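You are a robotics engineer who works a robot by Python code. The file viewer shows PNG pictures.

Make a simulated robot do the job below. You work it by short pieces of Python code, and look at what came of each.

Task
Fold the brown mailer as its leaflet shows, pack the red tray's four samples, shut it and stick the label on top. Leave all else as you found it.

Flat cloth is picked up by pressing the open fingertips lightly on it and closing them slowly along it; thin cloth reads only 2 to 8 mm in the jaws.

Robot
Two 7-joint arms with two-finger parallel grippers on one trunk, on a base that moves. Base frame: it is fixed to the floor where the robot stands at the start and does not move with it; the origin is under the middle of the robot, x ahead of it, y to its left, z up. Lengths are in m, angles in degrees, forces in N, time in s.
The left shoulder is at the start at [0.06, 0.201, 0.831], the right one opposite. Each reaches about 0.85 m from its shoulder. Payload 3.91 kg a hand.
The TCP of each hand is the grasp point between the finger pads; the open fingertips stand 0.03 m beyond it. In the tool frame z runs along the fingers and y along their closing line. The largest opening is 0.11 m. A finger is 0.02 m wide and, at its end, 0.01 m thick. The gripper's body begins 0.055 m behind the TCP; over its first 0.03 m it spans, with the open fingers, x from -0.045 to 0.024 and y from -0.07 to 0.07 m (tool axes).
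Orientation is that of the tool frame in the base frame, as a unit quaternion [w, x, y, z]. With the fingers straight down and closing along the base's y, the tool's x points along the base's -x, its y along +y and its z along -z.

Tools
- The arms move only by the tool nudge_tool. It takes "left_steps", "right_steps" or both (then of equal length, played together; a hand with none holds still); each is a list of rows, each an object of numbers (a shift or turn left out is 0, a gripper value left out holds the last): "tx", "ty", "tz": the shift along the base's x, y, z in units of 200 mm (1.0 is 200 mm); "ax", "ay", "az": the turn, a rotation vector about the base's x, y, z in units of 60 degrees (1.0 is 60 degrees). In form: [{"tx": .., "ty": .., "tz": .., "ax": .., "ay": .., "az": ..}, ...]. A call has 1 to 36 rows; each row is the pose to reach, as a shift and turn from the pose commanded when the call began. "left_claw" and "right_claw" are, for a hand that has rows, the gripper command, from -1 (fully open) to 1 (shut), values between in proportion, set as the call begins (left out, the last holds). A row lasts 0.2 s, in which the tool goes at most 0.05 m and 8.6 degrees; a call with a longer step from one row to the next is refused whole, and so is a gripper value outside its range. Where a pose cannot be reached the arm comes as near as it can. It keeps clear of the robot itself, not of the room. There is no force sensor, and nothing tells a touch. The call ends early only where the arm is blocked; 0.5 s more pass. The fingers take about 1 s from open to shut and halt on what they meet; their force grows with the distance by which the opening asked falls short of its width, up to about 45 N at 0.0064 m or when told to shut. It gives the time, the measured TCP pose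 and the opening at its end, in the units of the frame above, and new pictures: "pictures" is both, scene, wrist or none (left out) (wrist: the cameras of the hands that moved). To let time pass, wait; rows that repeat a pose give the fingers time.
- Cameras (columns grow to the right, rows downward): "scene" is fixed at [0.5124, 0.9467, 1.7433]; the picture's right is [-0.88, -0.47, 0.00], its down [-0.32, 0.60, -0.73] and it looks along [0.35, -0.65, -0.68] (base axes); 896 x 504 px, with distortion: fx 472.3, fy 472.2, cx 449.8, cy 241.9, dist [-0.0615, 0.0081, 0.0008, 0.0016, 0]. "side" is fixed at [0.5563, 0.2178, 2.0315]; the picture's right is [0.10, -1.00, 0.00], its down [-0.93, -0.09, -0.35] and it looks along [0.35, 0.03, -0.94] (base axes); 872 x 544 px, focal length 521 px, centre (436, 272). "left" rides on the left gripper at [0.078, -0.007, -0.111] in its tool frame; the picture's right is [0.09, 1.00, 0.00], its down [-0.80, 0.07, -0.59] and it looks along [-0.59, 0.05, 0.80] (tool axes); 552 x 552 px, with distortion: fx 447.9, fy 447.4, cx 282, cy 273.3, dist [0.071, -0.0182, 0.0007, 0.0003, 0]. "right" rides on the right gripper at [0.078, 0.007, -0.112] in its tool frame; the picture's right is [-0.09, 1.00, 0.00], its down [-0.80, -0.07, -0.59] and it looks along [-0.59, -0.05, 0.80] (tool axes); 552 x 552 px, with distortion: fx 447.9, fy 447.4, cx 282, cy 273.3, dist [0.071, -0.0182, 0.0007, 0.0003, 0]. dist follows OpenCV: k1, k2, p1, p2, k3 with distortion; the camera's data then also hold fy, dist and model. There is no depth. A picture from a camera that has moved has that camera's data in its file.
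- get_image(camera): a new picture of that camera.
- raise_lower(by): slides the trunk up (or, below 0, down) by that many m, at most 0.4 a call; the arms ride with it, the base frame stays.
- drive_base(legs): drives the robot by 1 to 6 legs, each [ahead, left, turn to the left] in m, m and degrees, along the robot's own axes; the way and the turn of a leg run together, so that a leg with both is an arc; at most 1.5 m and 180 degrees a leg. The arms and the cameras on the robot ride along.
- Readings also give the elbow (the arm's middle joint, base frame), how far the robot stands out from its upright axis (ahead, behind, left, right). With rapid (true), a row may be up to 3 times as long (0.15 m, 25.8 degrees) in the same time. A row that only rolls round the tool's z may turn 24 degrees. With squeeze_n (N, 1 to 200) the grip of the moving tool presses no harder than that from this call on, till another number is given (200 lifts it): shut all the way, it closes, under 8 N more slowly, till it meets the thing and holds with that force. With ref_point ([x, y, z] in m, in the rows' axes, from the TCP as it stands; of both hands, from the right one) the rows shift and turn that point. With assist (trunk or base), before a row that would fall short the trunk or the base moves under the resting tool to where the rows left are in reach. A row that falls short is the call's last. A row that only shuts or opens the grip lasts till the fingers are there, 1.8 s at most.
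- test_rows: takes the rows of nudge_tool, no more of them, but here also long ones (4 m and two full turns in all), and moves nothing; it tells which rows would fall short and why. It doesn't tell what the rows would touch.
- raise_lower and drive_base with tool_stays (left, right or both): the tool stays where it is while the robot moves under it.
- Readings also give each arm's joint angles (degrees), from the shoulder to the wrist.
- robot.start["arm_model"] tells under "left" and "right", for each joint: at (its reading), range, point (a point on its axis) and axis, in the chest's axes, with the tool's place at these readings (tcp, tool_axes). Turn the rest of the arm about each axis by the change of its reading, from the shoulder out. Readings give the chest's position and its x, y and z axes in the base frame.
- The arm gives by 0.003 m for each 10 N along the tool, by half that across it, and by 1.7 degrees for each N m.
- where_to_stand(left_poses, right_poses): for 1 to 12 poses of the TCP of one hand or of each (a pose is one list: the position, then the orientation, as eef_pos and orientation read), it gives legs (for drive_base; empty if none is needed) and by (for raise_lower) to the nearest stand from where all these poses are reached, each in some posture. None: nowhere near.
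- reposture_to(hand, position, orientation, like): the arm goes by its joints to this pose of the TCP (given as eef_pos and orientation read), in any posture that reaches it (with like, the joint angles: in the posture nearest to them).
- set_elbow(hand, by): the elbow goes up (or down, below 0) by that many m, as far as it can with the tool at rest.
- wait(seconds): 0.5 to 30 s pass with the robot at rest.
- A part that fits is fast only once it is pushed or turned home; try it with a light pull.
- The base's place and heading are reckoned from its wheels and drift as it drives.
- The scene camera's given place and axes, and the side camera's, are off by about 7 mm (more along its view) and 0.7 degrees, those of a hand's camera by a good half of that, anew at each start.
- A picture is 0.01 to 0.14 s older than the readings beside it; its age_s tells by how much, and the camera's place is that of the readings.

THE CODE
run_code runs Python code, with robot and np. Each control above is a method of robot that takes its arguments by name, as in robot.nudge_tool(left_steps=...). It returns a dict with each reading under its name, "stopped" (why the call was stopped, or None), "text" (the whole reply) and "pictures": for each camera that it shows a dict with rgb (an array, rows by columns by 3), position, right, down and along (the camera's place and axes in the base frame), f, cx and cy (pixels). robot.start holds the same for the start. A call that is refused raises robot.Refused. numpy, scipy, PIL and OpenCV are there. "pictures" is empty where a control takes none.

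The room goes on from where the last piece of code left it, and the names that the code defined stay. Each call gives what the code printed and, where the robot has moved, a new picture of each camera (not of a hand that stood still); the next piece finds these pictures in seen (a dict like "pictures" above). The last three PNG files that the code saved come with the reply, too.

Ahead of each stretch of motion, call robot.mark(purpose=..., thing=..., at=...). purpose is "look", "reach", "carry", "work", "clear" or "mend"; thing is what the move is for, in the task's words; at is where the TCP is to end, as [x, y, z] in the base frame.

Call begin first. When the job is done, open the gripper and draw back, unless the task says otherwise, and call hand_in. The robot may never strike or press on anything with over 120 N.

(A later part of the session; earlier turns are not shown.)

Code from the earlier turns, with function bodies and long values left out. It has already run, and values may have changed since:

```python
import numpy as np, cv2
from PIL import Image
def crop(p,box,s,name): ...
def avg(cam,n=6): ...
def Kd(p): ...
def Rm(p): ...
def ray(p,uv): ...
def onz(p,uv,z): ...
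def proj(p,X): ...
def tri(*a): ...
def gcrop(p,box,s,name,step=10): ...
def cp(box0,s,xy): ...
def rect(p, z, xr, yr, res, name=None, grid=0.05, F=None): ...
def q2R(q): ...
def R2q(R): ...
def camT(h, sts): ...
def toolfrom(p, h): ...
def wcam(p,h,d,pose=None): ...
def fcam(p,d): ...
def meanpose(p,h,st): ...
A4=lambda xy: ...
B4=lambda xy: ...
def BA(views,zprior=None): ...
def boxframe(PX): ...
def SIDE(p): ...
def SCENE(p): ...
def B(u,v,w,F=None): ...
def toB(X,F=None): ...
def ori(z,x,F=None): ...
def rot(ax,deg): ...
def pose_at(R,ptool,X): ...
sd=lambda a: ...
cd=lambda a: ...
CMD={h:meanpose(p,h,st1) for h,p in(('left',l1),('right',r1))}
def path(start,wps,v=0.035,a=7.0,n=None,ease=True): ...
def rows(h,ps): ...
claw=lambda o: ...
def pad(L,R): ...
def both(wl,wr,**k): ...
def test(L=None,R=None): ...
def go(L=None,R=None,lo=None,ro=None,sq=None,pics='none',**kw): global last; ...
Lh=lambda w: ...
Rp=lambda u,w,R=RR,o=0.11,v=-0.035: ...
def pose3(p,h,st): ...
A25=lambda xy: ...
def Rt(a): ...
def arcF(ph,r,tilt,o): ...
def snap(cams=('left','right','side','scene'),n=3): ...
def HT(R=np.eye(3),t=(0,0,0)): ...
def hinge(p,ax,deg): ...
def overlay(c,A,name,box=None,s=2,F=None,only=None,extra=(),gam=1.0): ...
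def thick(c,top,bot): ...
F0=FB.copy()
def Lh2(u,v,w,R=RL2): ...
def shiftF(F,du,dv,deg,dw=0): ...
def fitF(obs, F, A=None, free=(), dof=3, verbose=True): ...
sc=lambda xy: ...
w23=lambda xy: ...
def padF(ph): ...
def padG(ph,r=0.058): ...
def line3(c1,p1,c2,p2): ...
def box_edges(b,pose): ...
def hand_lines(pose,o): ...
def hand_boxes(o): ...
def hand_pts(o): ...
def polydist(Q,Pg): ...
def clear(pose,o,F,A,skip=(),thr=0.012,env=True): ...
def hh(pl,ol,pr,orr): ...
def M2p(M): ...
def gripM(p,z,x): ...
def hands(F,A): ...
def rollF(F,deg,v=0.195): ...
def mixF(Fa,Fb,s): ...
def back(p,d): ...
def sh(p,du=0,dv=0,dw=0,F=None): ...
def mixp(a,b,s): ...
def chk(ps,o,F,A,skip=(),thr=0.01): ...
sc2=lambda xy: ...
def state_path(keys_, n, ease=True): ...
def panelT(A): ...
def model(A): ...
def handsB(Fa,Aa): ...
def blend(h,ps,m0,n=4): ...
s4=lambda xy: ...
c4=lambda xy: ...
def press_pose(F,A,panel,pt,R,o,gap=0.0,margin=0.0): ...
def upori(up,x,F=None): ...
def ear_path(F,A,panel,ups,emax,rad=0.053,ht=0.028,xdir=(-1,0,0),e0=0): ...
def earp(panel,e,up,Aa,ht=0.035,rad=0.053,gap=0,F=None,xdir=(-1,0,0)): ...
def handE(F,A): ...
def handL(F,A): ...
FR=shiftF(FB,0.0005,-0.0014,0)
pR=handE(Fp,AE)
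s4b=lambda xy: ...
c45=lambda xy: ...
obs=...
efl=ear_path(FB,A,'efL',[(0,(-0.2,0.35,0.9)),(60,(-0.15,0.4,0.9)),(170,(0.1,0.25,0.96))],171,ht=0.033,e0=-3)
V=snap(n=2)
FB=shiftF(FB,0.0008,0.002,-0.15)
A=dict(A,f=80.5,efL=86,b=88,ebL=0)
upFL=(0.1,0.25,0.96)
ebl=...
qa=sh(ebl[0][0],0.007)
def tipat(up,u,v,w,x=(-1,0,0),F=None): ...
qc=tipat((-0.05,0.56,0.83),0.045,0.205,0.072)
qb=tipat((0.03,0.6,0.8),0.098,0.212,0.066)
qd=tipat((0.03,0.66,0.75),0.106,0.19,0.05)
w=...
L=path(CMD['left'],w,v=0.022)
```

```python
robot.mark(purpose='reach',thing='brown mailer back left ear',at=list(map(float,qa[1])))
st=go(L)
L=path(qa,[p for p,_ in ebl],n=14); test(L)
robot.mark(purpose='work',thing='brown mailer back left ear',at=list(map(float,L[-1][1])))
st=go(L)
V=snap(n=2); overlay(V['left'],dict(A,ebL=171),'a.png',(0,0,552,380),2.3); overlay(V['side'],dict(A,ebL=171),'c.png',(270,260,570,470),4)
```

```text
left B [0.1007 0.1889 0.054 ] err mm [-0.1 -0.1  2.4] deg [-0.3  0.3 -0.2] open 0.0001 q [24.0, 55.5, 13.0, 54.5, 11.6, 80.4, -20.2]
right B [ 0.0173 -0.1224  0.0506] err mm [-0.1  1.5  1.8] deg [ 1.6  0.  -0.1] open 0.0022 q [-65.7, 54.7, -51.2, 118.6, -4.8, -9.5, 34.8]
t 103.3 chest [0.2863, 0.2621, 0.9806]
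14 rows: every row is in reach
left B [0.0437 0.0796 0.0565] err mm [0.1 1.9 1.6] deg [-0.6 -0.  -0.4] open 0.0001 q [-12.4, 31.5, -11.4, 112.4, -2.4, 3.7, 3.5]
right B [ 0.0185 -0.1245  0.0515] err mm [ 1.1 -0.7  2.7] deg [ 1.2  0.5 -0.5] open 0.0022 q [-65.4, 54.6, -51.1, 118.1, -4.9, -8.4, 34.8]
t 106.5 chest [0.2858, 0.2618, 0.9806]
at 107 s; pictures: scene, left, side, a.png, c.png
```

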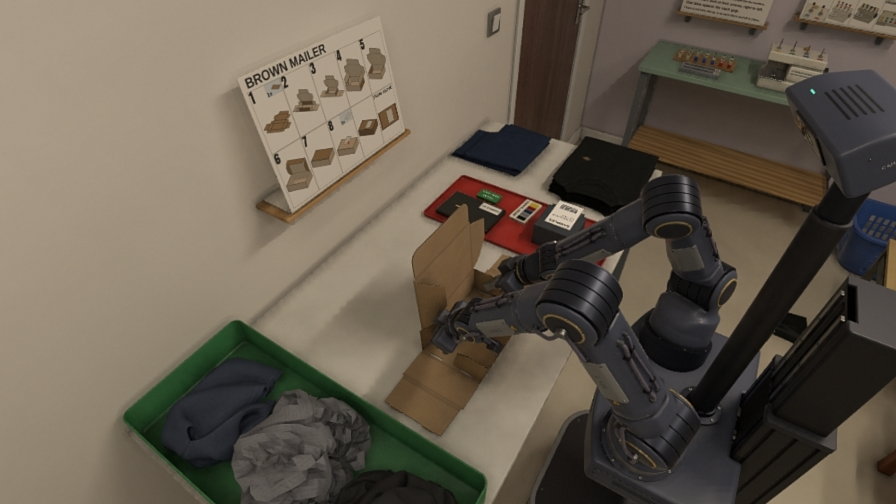

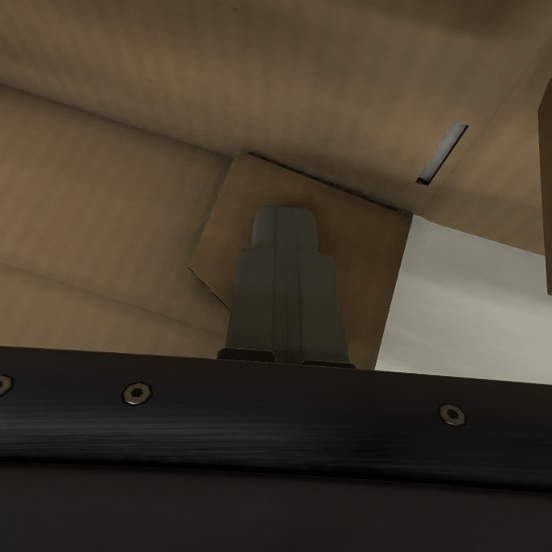

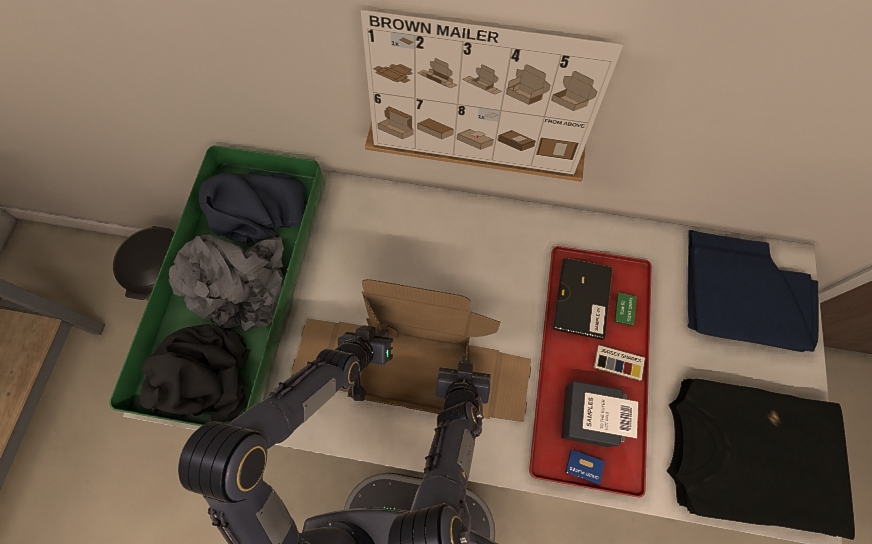

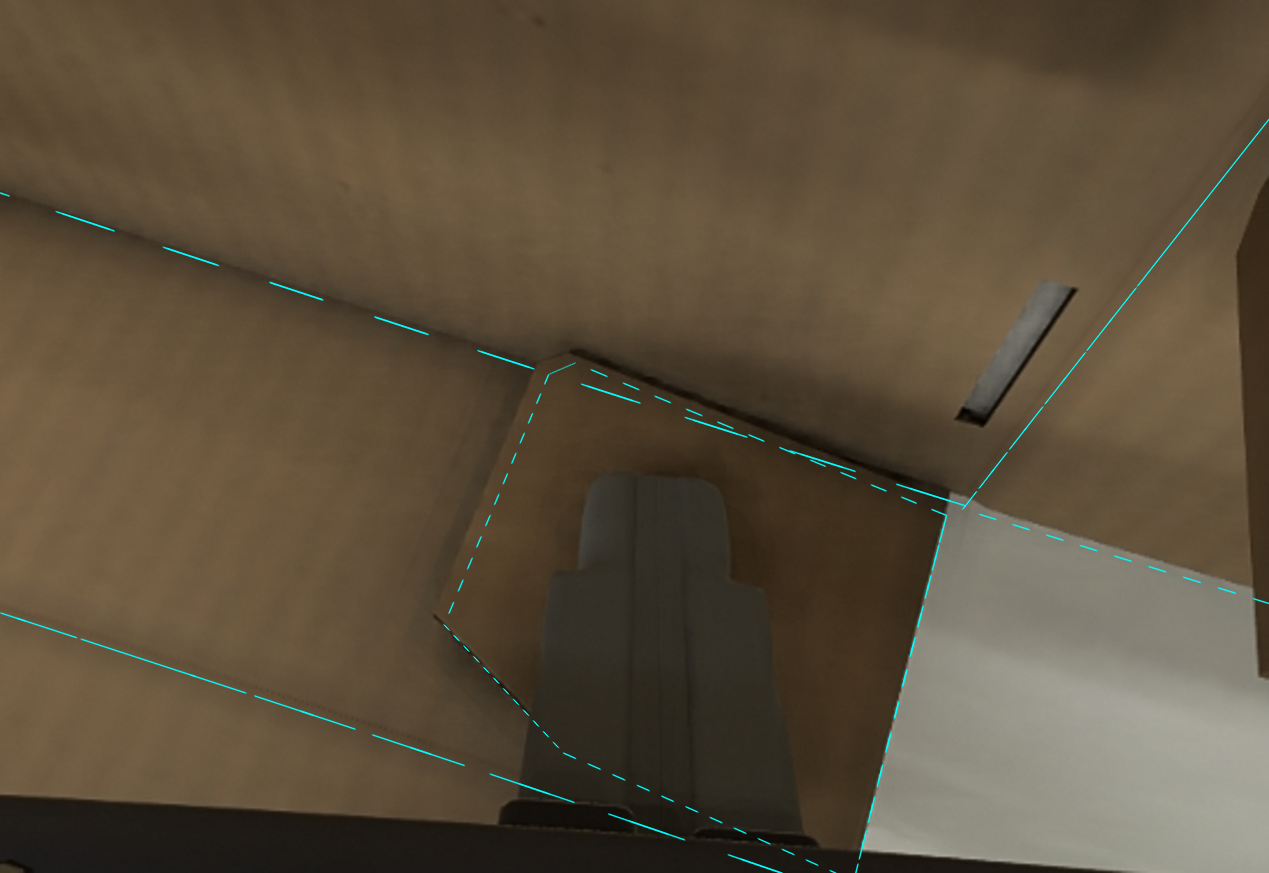

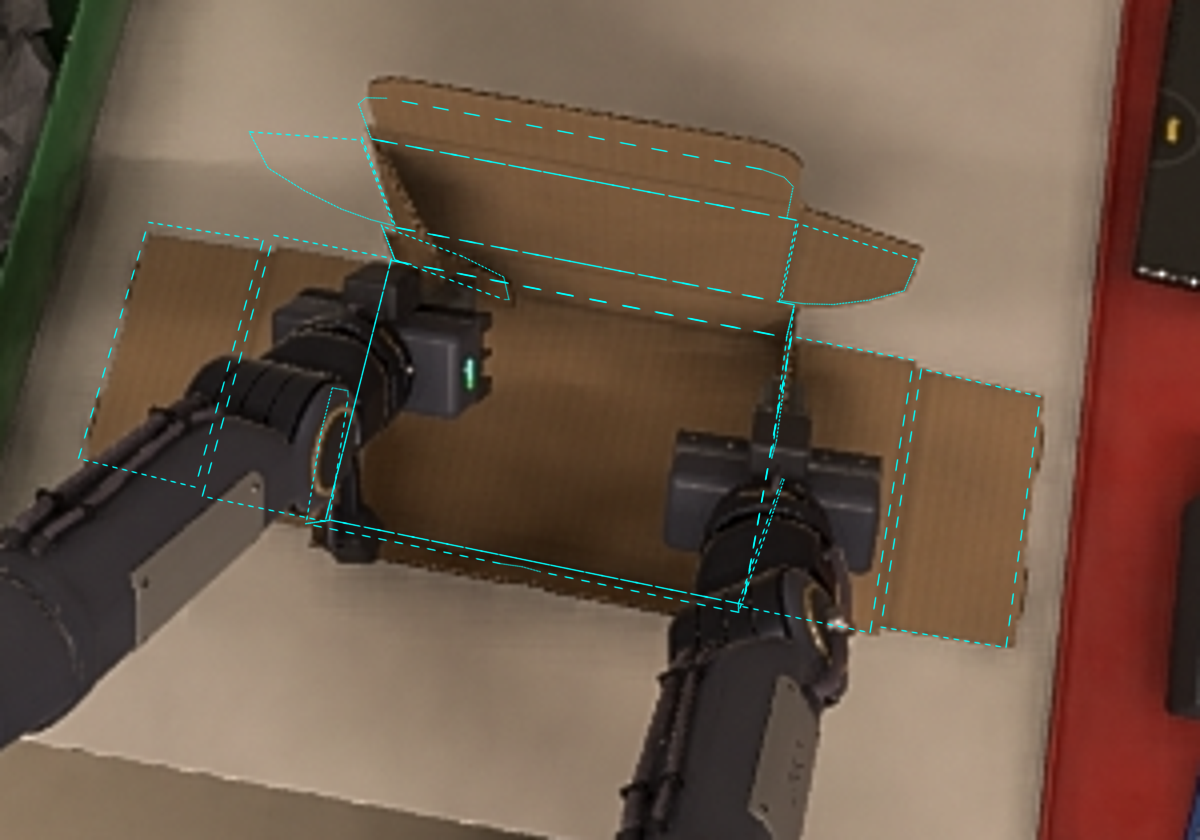

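```python
V=snap(n=4)
overlay(V['side'],None,'a.png',(330,270,420,410),8,gam=0.6); overlay(V['scene'],None,'b.png',(390,200,520,400),6,gam=0.6)
overlay(V['scene'],dict(A,ebL=171,wL=110,l=-2,b=87),'c.png',(390,200,520,400),6,gam=0.6,extra=hand_lines(CMD['left'],0))
for wl in(0,30,60,90,110,130,150): print(wl,clear(CMD['left'],0,FB,dict(A,ebL=171,wL=wl),('ebL',),0.02))
```

```text
0 {'body/efL': 12, 'cam/f': 8, 'cam/efL': 19, 'tipp/b': 12, 'tipm/b': 12}
30 {'body/efL': 12, 'cam/f': 8, 'cam/efL': 19, 'tipp/b': 12, 'tipm/b': 12}
60 {'body/efL': 12, 'body/wL': 13, 'motor/wL': 16, 'cam/f': 8, 'cam/efL': 19, 'cyl/wL': 15, 'tipp/b': 12, 'tipm/b': 12}
90 {'body/efL': 12, 'body/wL': 4, 'motor/wL': 0, 'cam/f': 8, 'cam/efL': 19, 'cyl/wL': 6, 'tipp/b': 12, 'finp/wL': 19, 'tipm/b': 12}
110 {'body/efL': 12, 'body/wL': 4, 'motor/wL': 0, 'cam/f': 8, 'cam/efL': 19, 'cyl/wL': 9, 'tipp/b': 12, 'finp/wL': 18, 'tipm/b': 12, 'finm/wL': 19}
130 {'body/efL': 12, 'body/wL': 10, 'motor/wL': 0, 'cam/f': 8, 'cam/efL': 19, 'cyl/wL': 19, 'tipp/b': 12, 'tipm/b': 12}
150 {'body/efL': 12, 'motor/wL': 11, 'cam/f': 8, 'cam/efL': 19, 'tipp/b': 12, 'tipm/b': 12}
at 107 s; pictures: a.png, b.png, c.png
```

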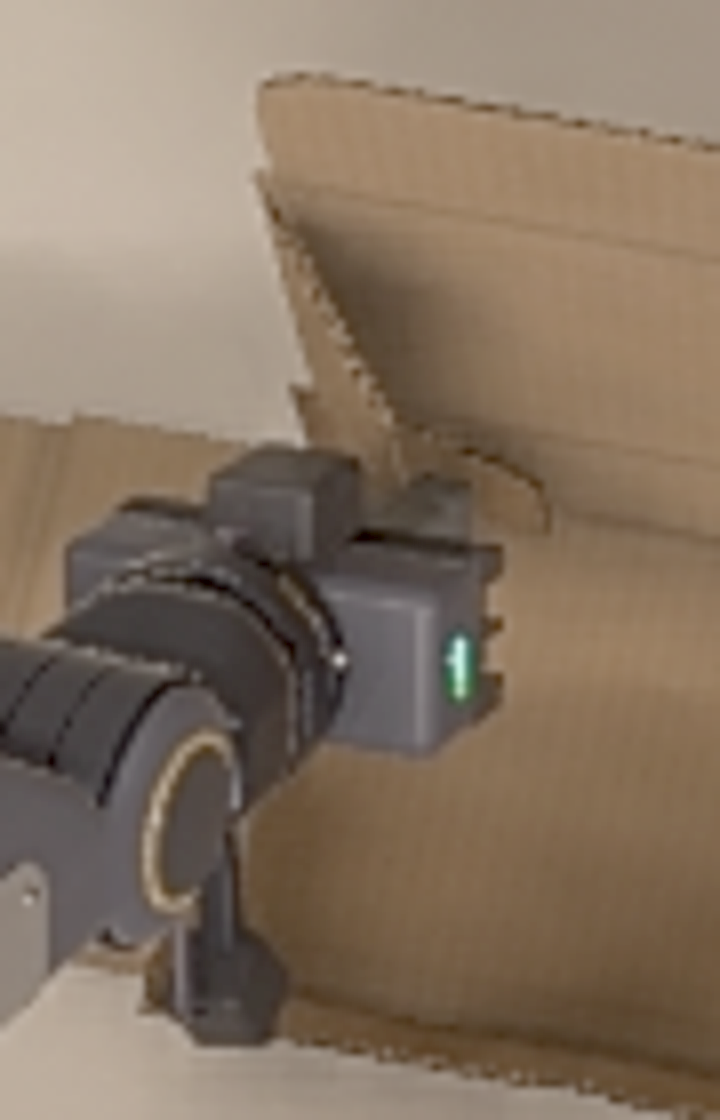

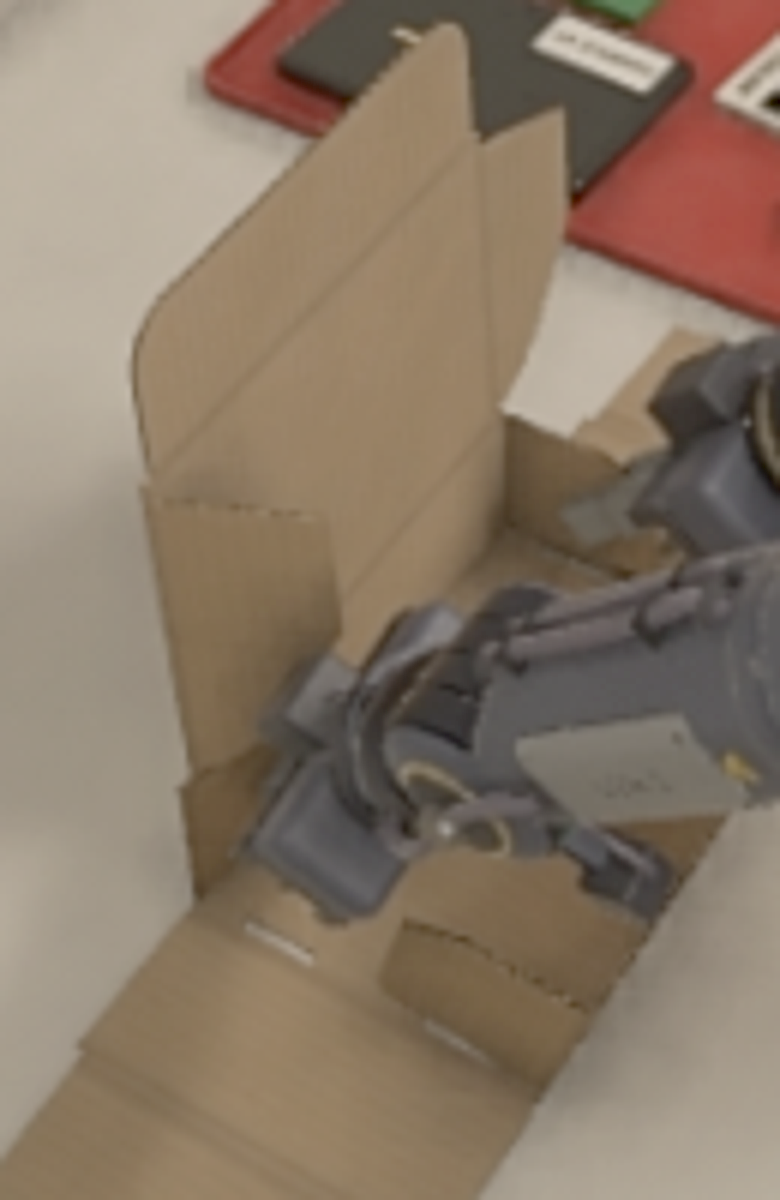

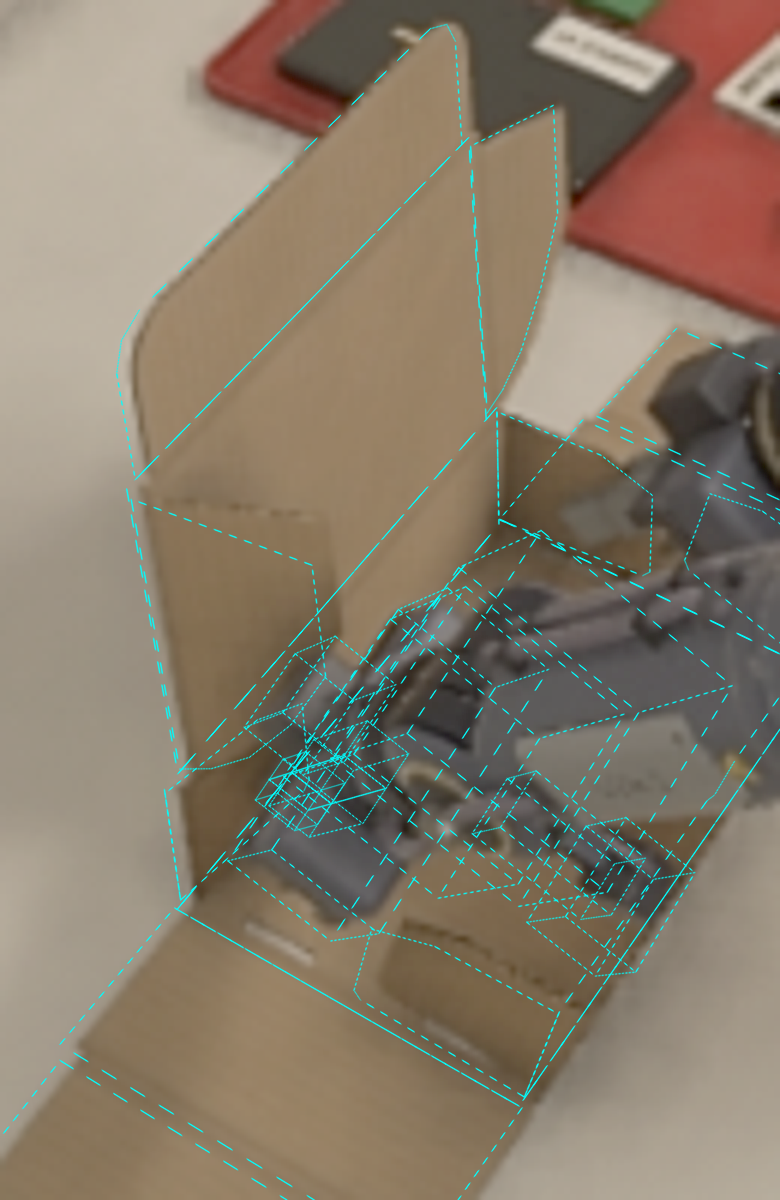

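```python
snap(('scene','side','left','right'),6)
print({k:V[k]['rgb'].shape for k in V})
Ac=dict(f=79,b=88,l=-2,efR=81,efL=87,ebR=87,ebL=171,wL=127)
Image.fromarray(V['scene']['rgb']).resize((1792,1008),Image.BICUBIC).save('a.png')
Image.fromarray(V['side']['rgb']).resize((1744,1088),Image.BICUBIC).save('b.png')
Image.fromarray(np.hstack([V['left']['rgb'],V['right']['rgb']])).resize((1656,828),Image.BICUBIC).save('c.png')
```

```text
{'left': (552, 552, 3), 'right': (552, 552, 3), 'side': (544, 872, 3), 'scene': (504, 896, 3)}
at 107 s; pictures: a.png, b.png, c.png
```

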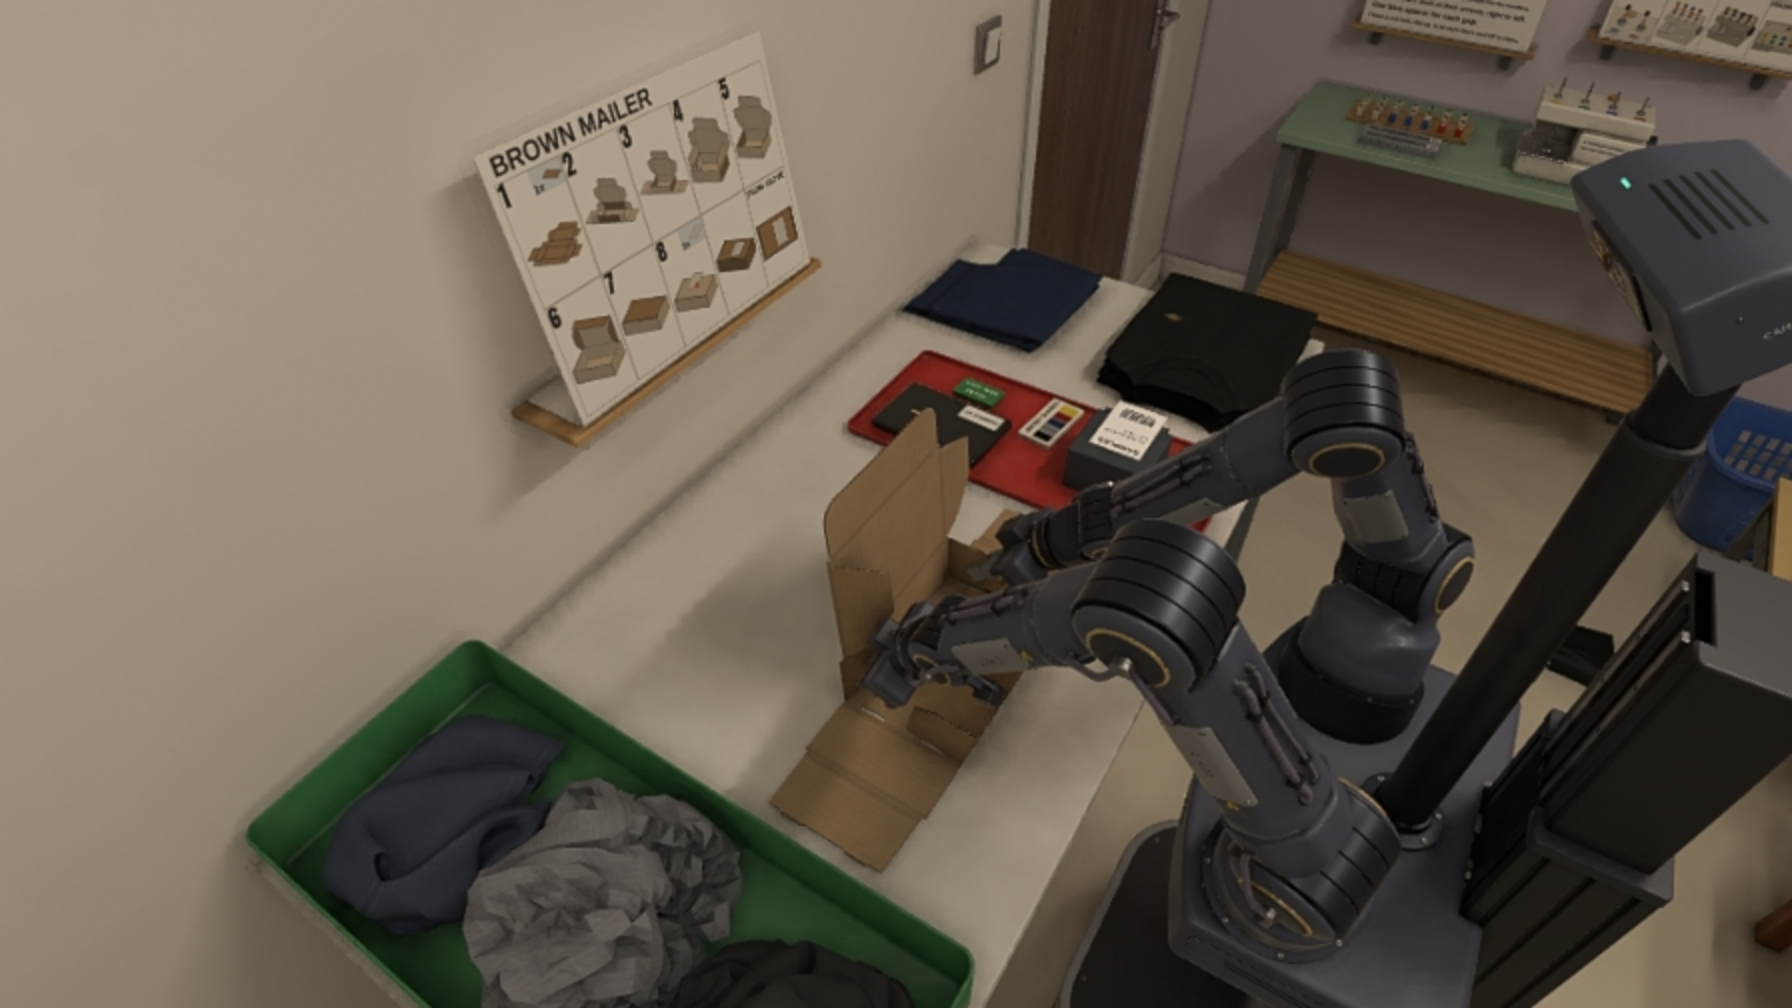

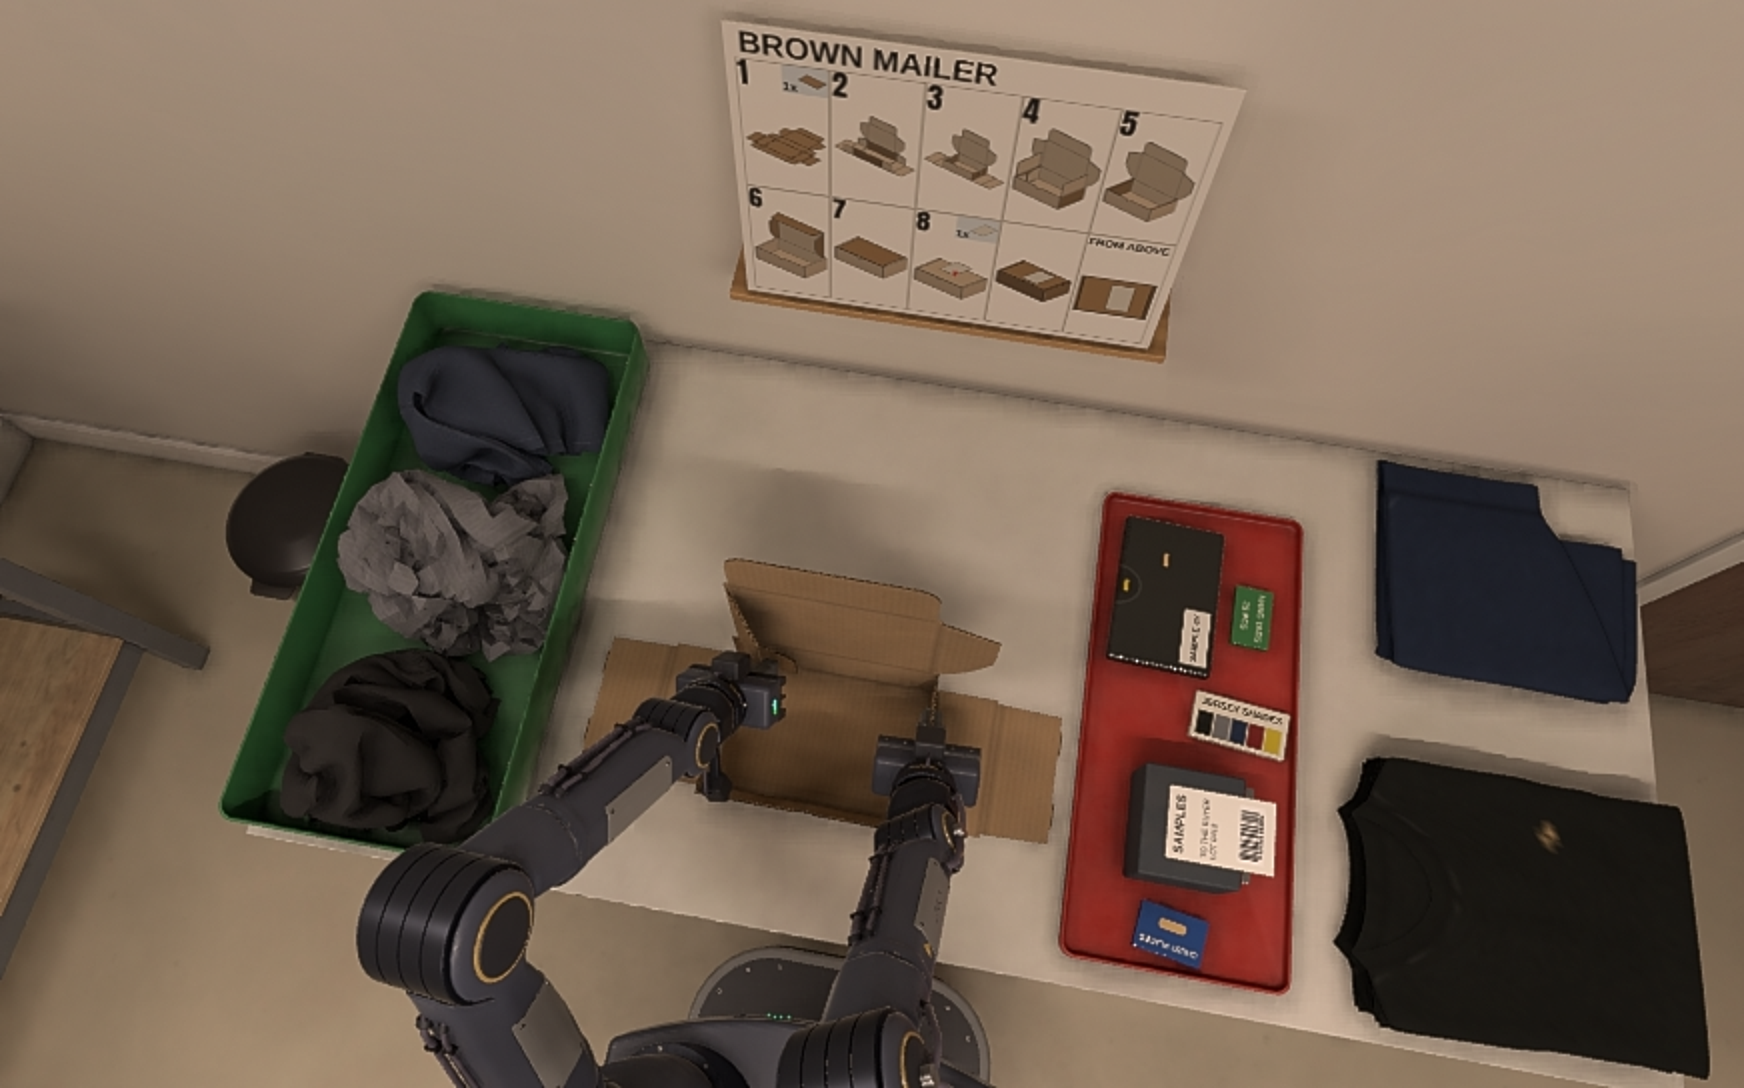

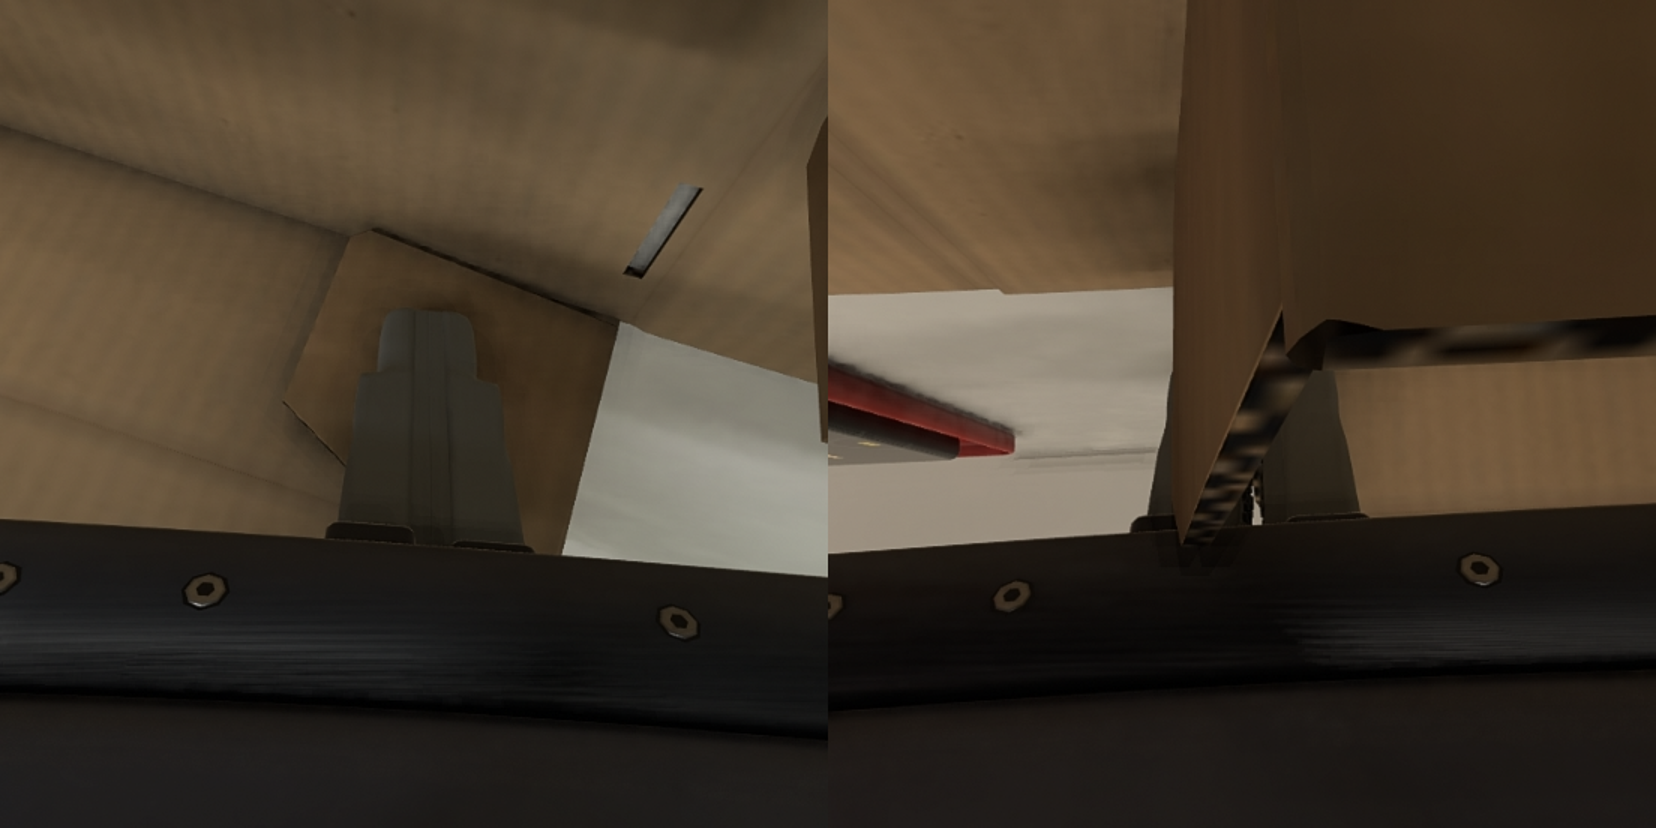

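```python
V=snap(n=6)
Ac=dict(f=79,b=88,l=-2,efR=81,efL=87,ebR=87,ebL=171,wL=127)
overlay(V['side'],Ac,'a.png',(270,260,560,440),5,F=FB,gam=0.8)
overlay(V['scene'],Ac,'b.png',(370,190,570,450),4.5,F=FB,gam=0.8)
overlay(V['left'],Ac,'c.png',None,2,F=FB,gam=0.8)
print(toB(FB[:3,3],F0))
```

```text
[0.0238 0.0141 0.    ]
at 107 s; pictures: a.png, b.png, c.png
```

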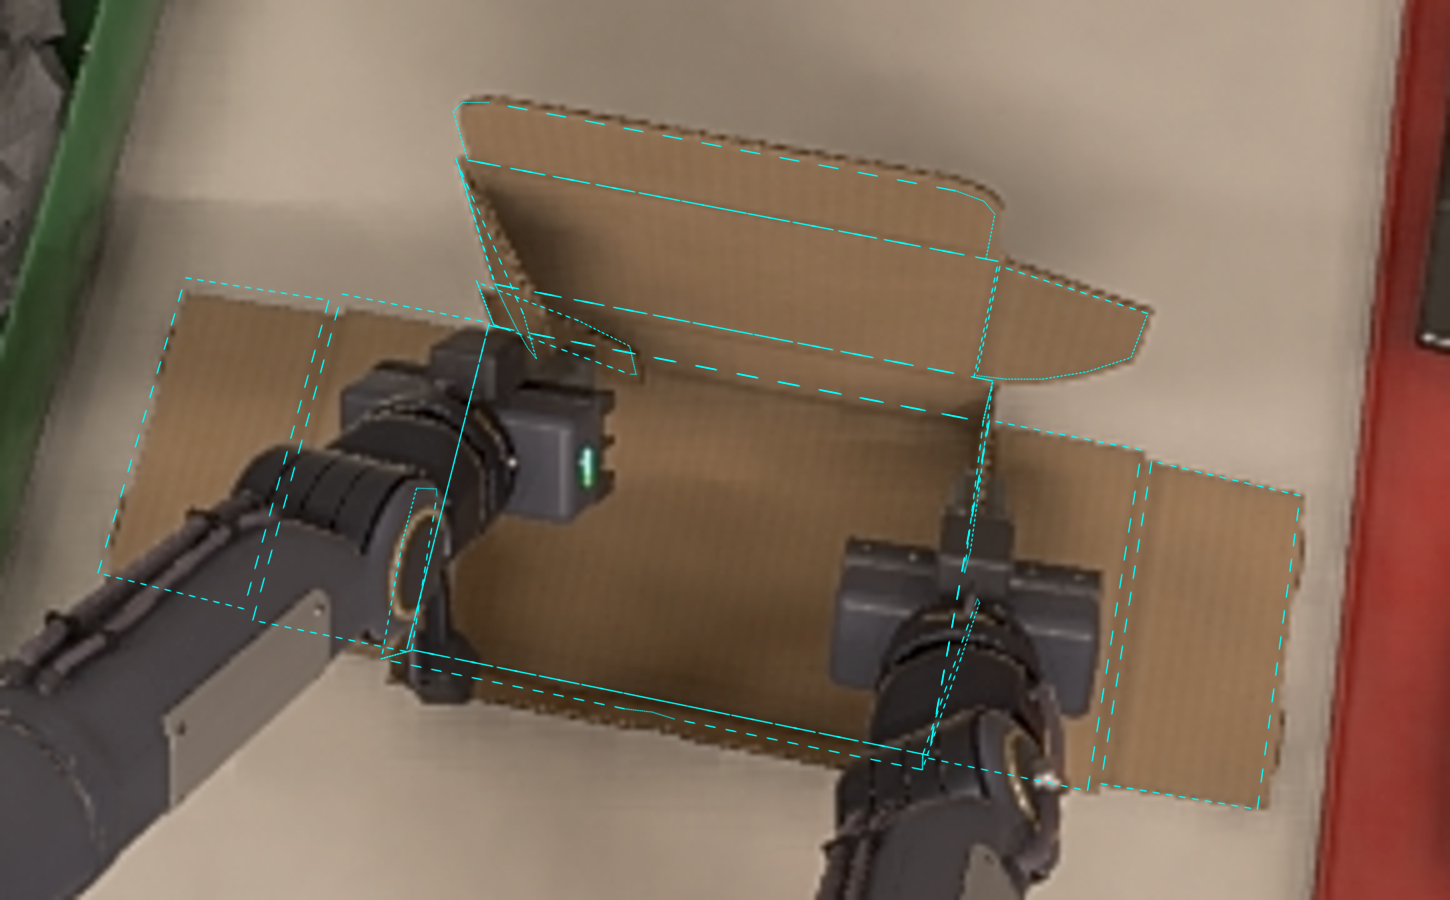

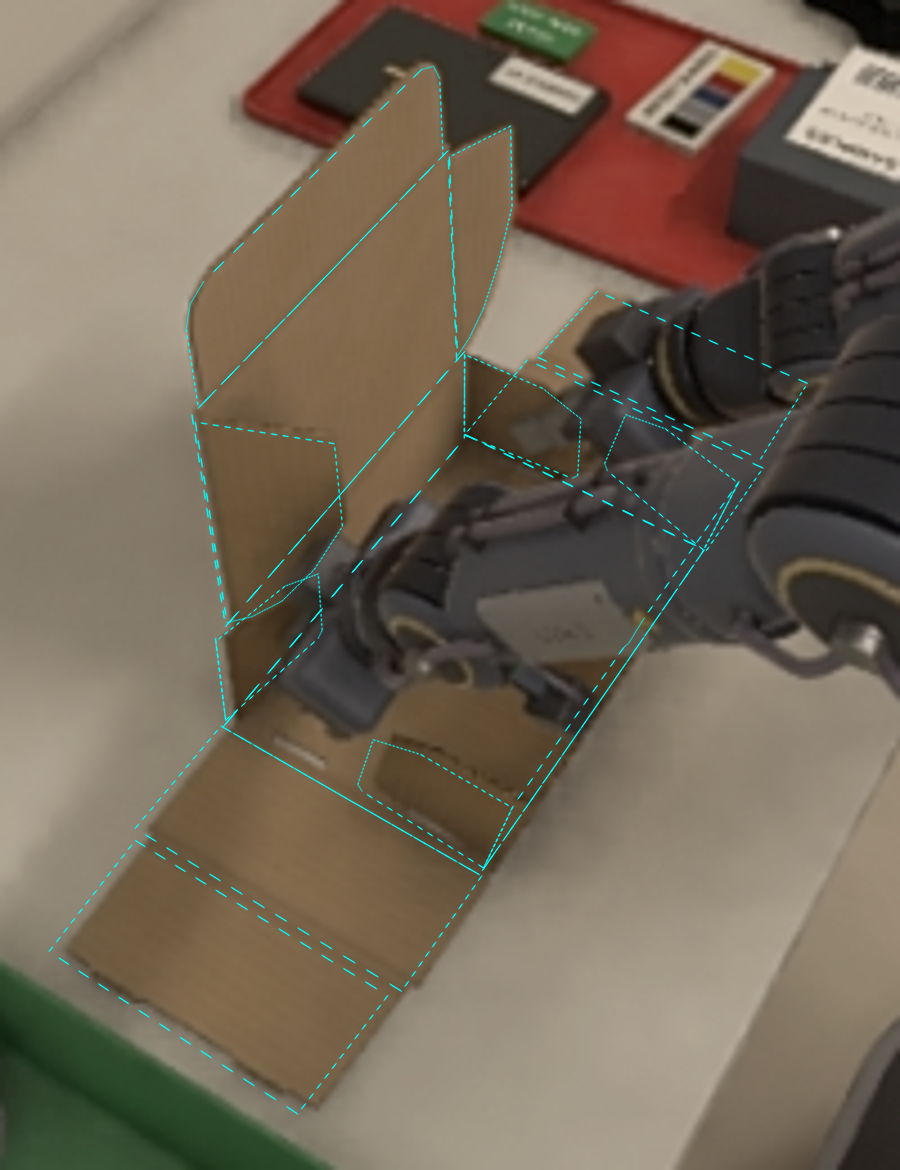

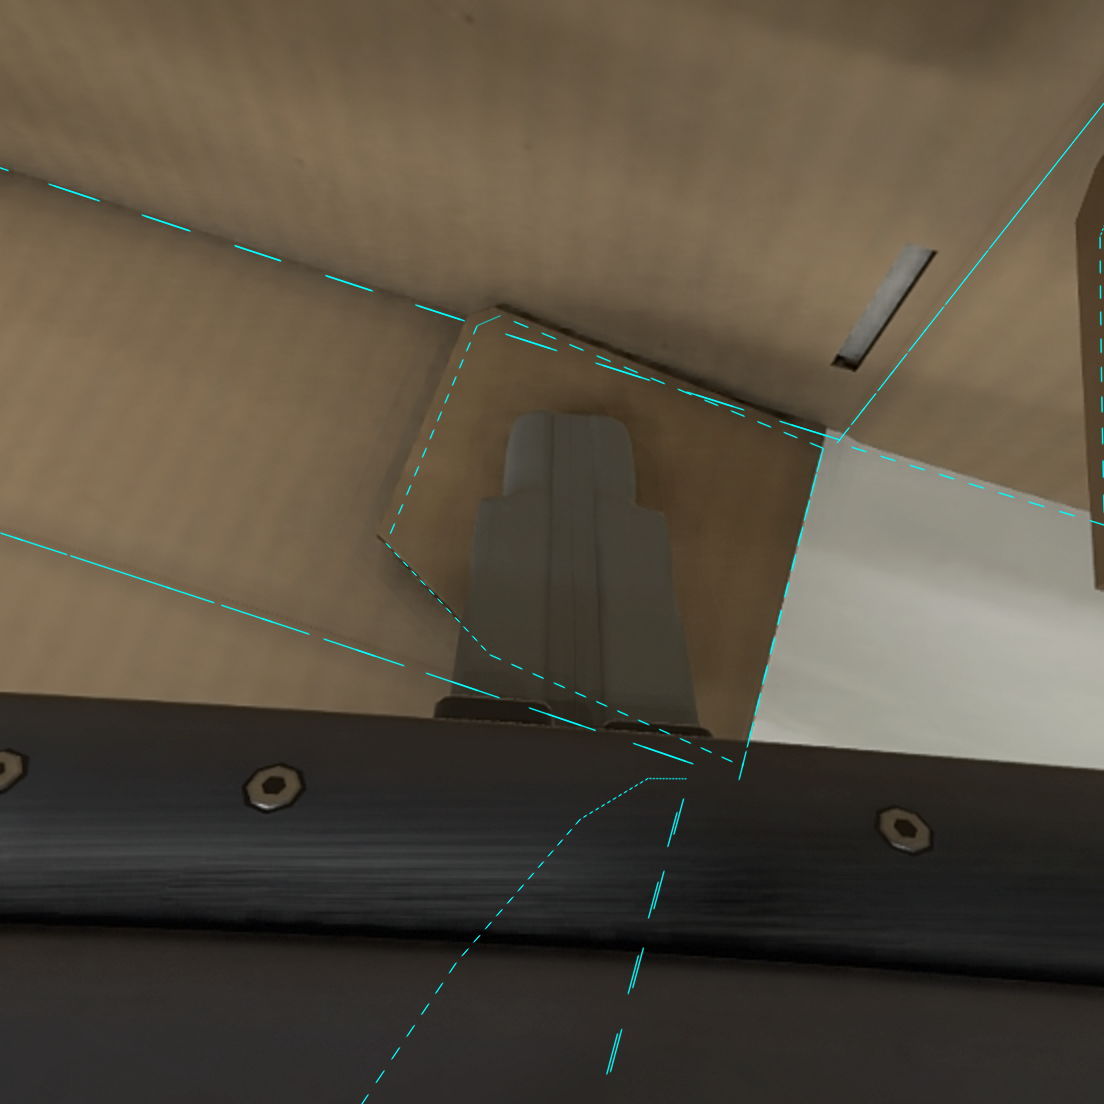

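```python
s5=lambda xy:cp((270,260),5,xy); l2=lambda xy:cp((0,0),2,xy)
obs=[(V['side'],('iL',2),s5((184,294)),.6),(V['side'],('iR',2),s5((1303,496)),.6),(V['side'],('iR',1),s5((1266,807)),.6),(V['side'],('sR',2),s5((1141,452)),.6),(V['side'],('sR',1),s5((1097,791)),.6),(V['side'],('sL',2),s5((341,308)),.6),
(V['scene'],('iL',2),c45((66,949)),.6),(V['scene'],('iL',1),c45((315,1104)),.6),(V['scene'],('sL',2),c45((146,828)),.6),(V['scene'],('sL',1),c45((417,986)),.6),
(V['left'],(0.0803,0.1235,0),l2((837,432)),3)]
Fn,_=fitF(obs,FB,Ac)
overlay(V['side'],Ac,'a.png',(270,260,560,440),5,F=Fn,gam=0.8)
overlay(V['scene'],Ac,'b.png',(370,190,570,450),4.5,F=Fn,gam=0.8)
slots=[[B(su*a,sv*0.117+b,0,Fn) for a,b in((0.025,-.0018),(0.058,-.0018),(0.058,.0018),(0.025,.0018),(0.025,-.0018))] for su in(1,-1) for sv in(1,-1)]
overlay(V['left'],Ac,'c.png',None,2,F=Fn,gam=0.8,extra=slots)
print(toB(last['right_eef_pos'],Fn), toB(pR[1],Fn), toB(pR[1],FR))
```

```text
centre in F0 [0.021  0.0103 0.    ] yaw -0.59 {} res [ 0.9 -0.9  0.9 -0.7  0.6  0.4  1.9 -0.5  0.3  0.4  1.  -0.8 -1.1  1.7  0.1  3.2  0.2  0.5 -0.2  1.  -0.8 -0.7]
[ 0.0195 -0.121   0.0515] [ 0.0184 -0.1203  0.0488] [ 0.0189 -0.1232  0.0488]
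at 107 s; pictures: a.png, b.png, c.png
```

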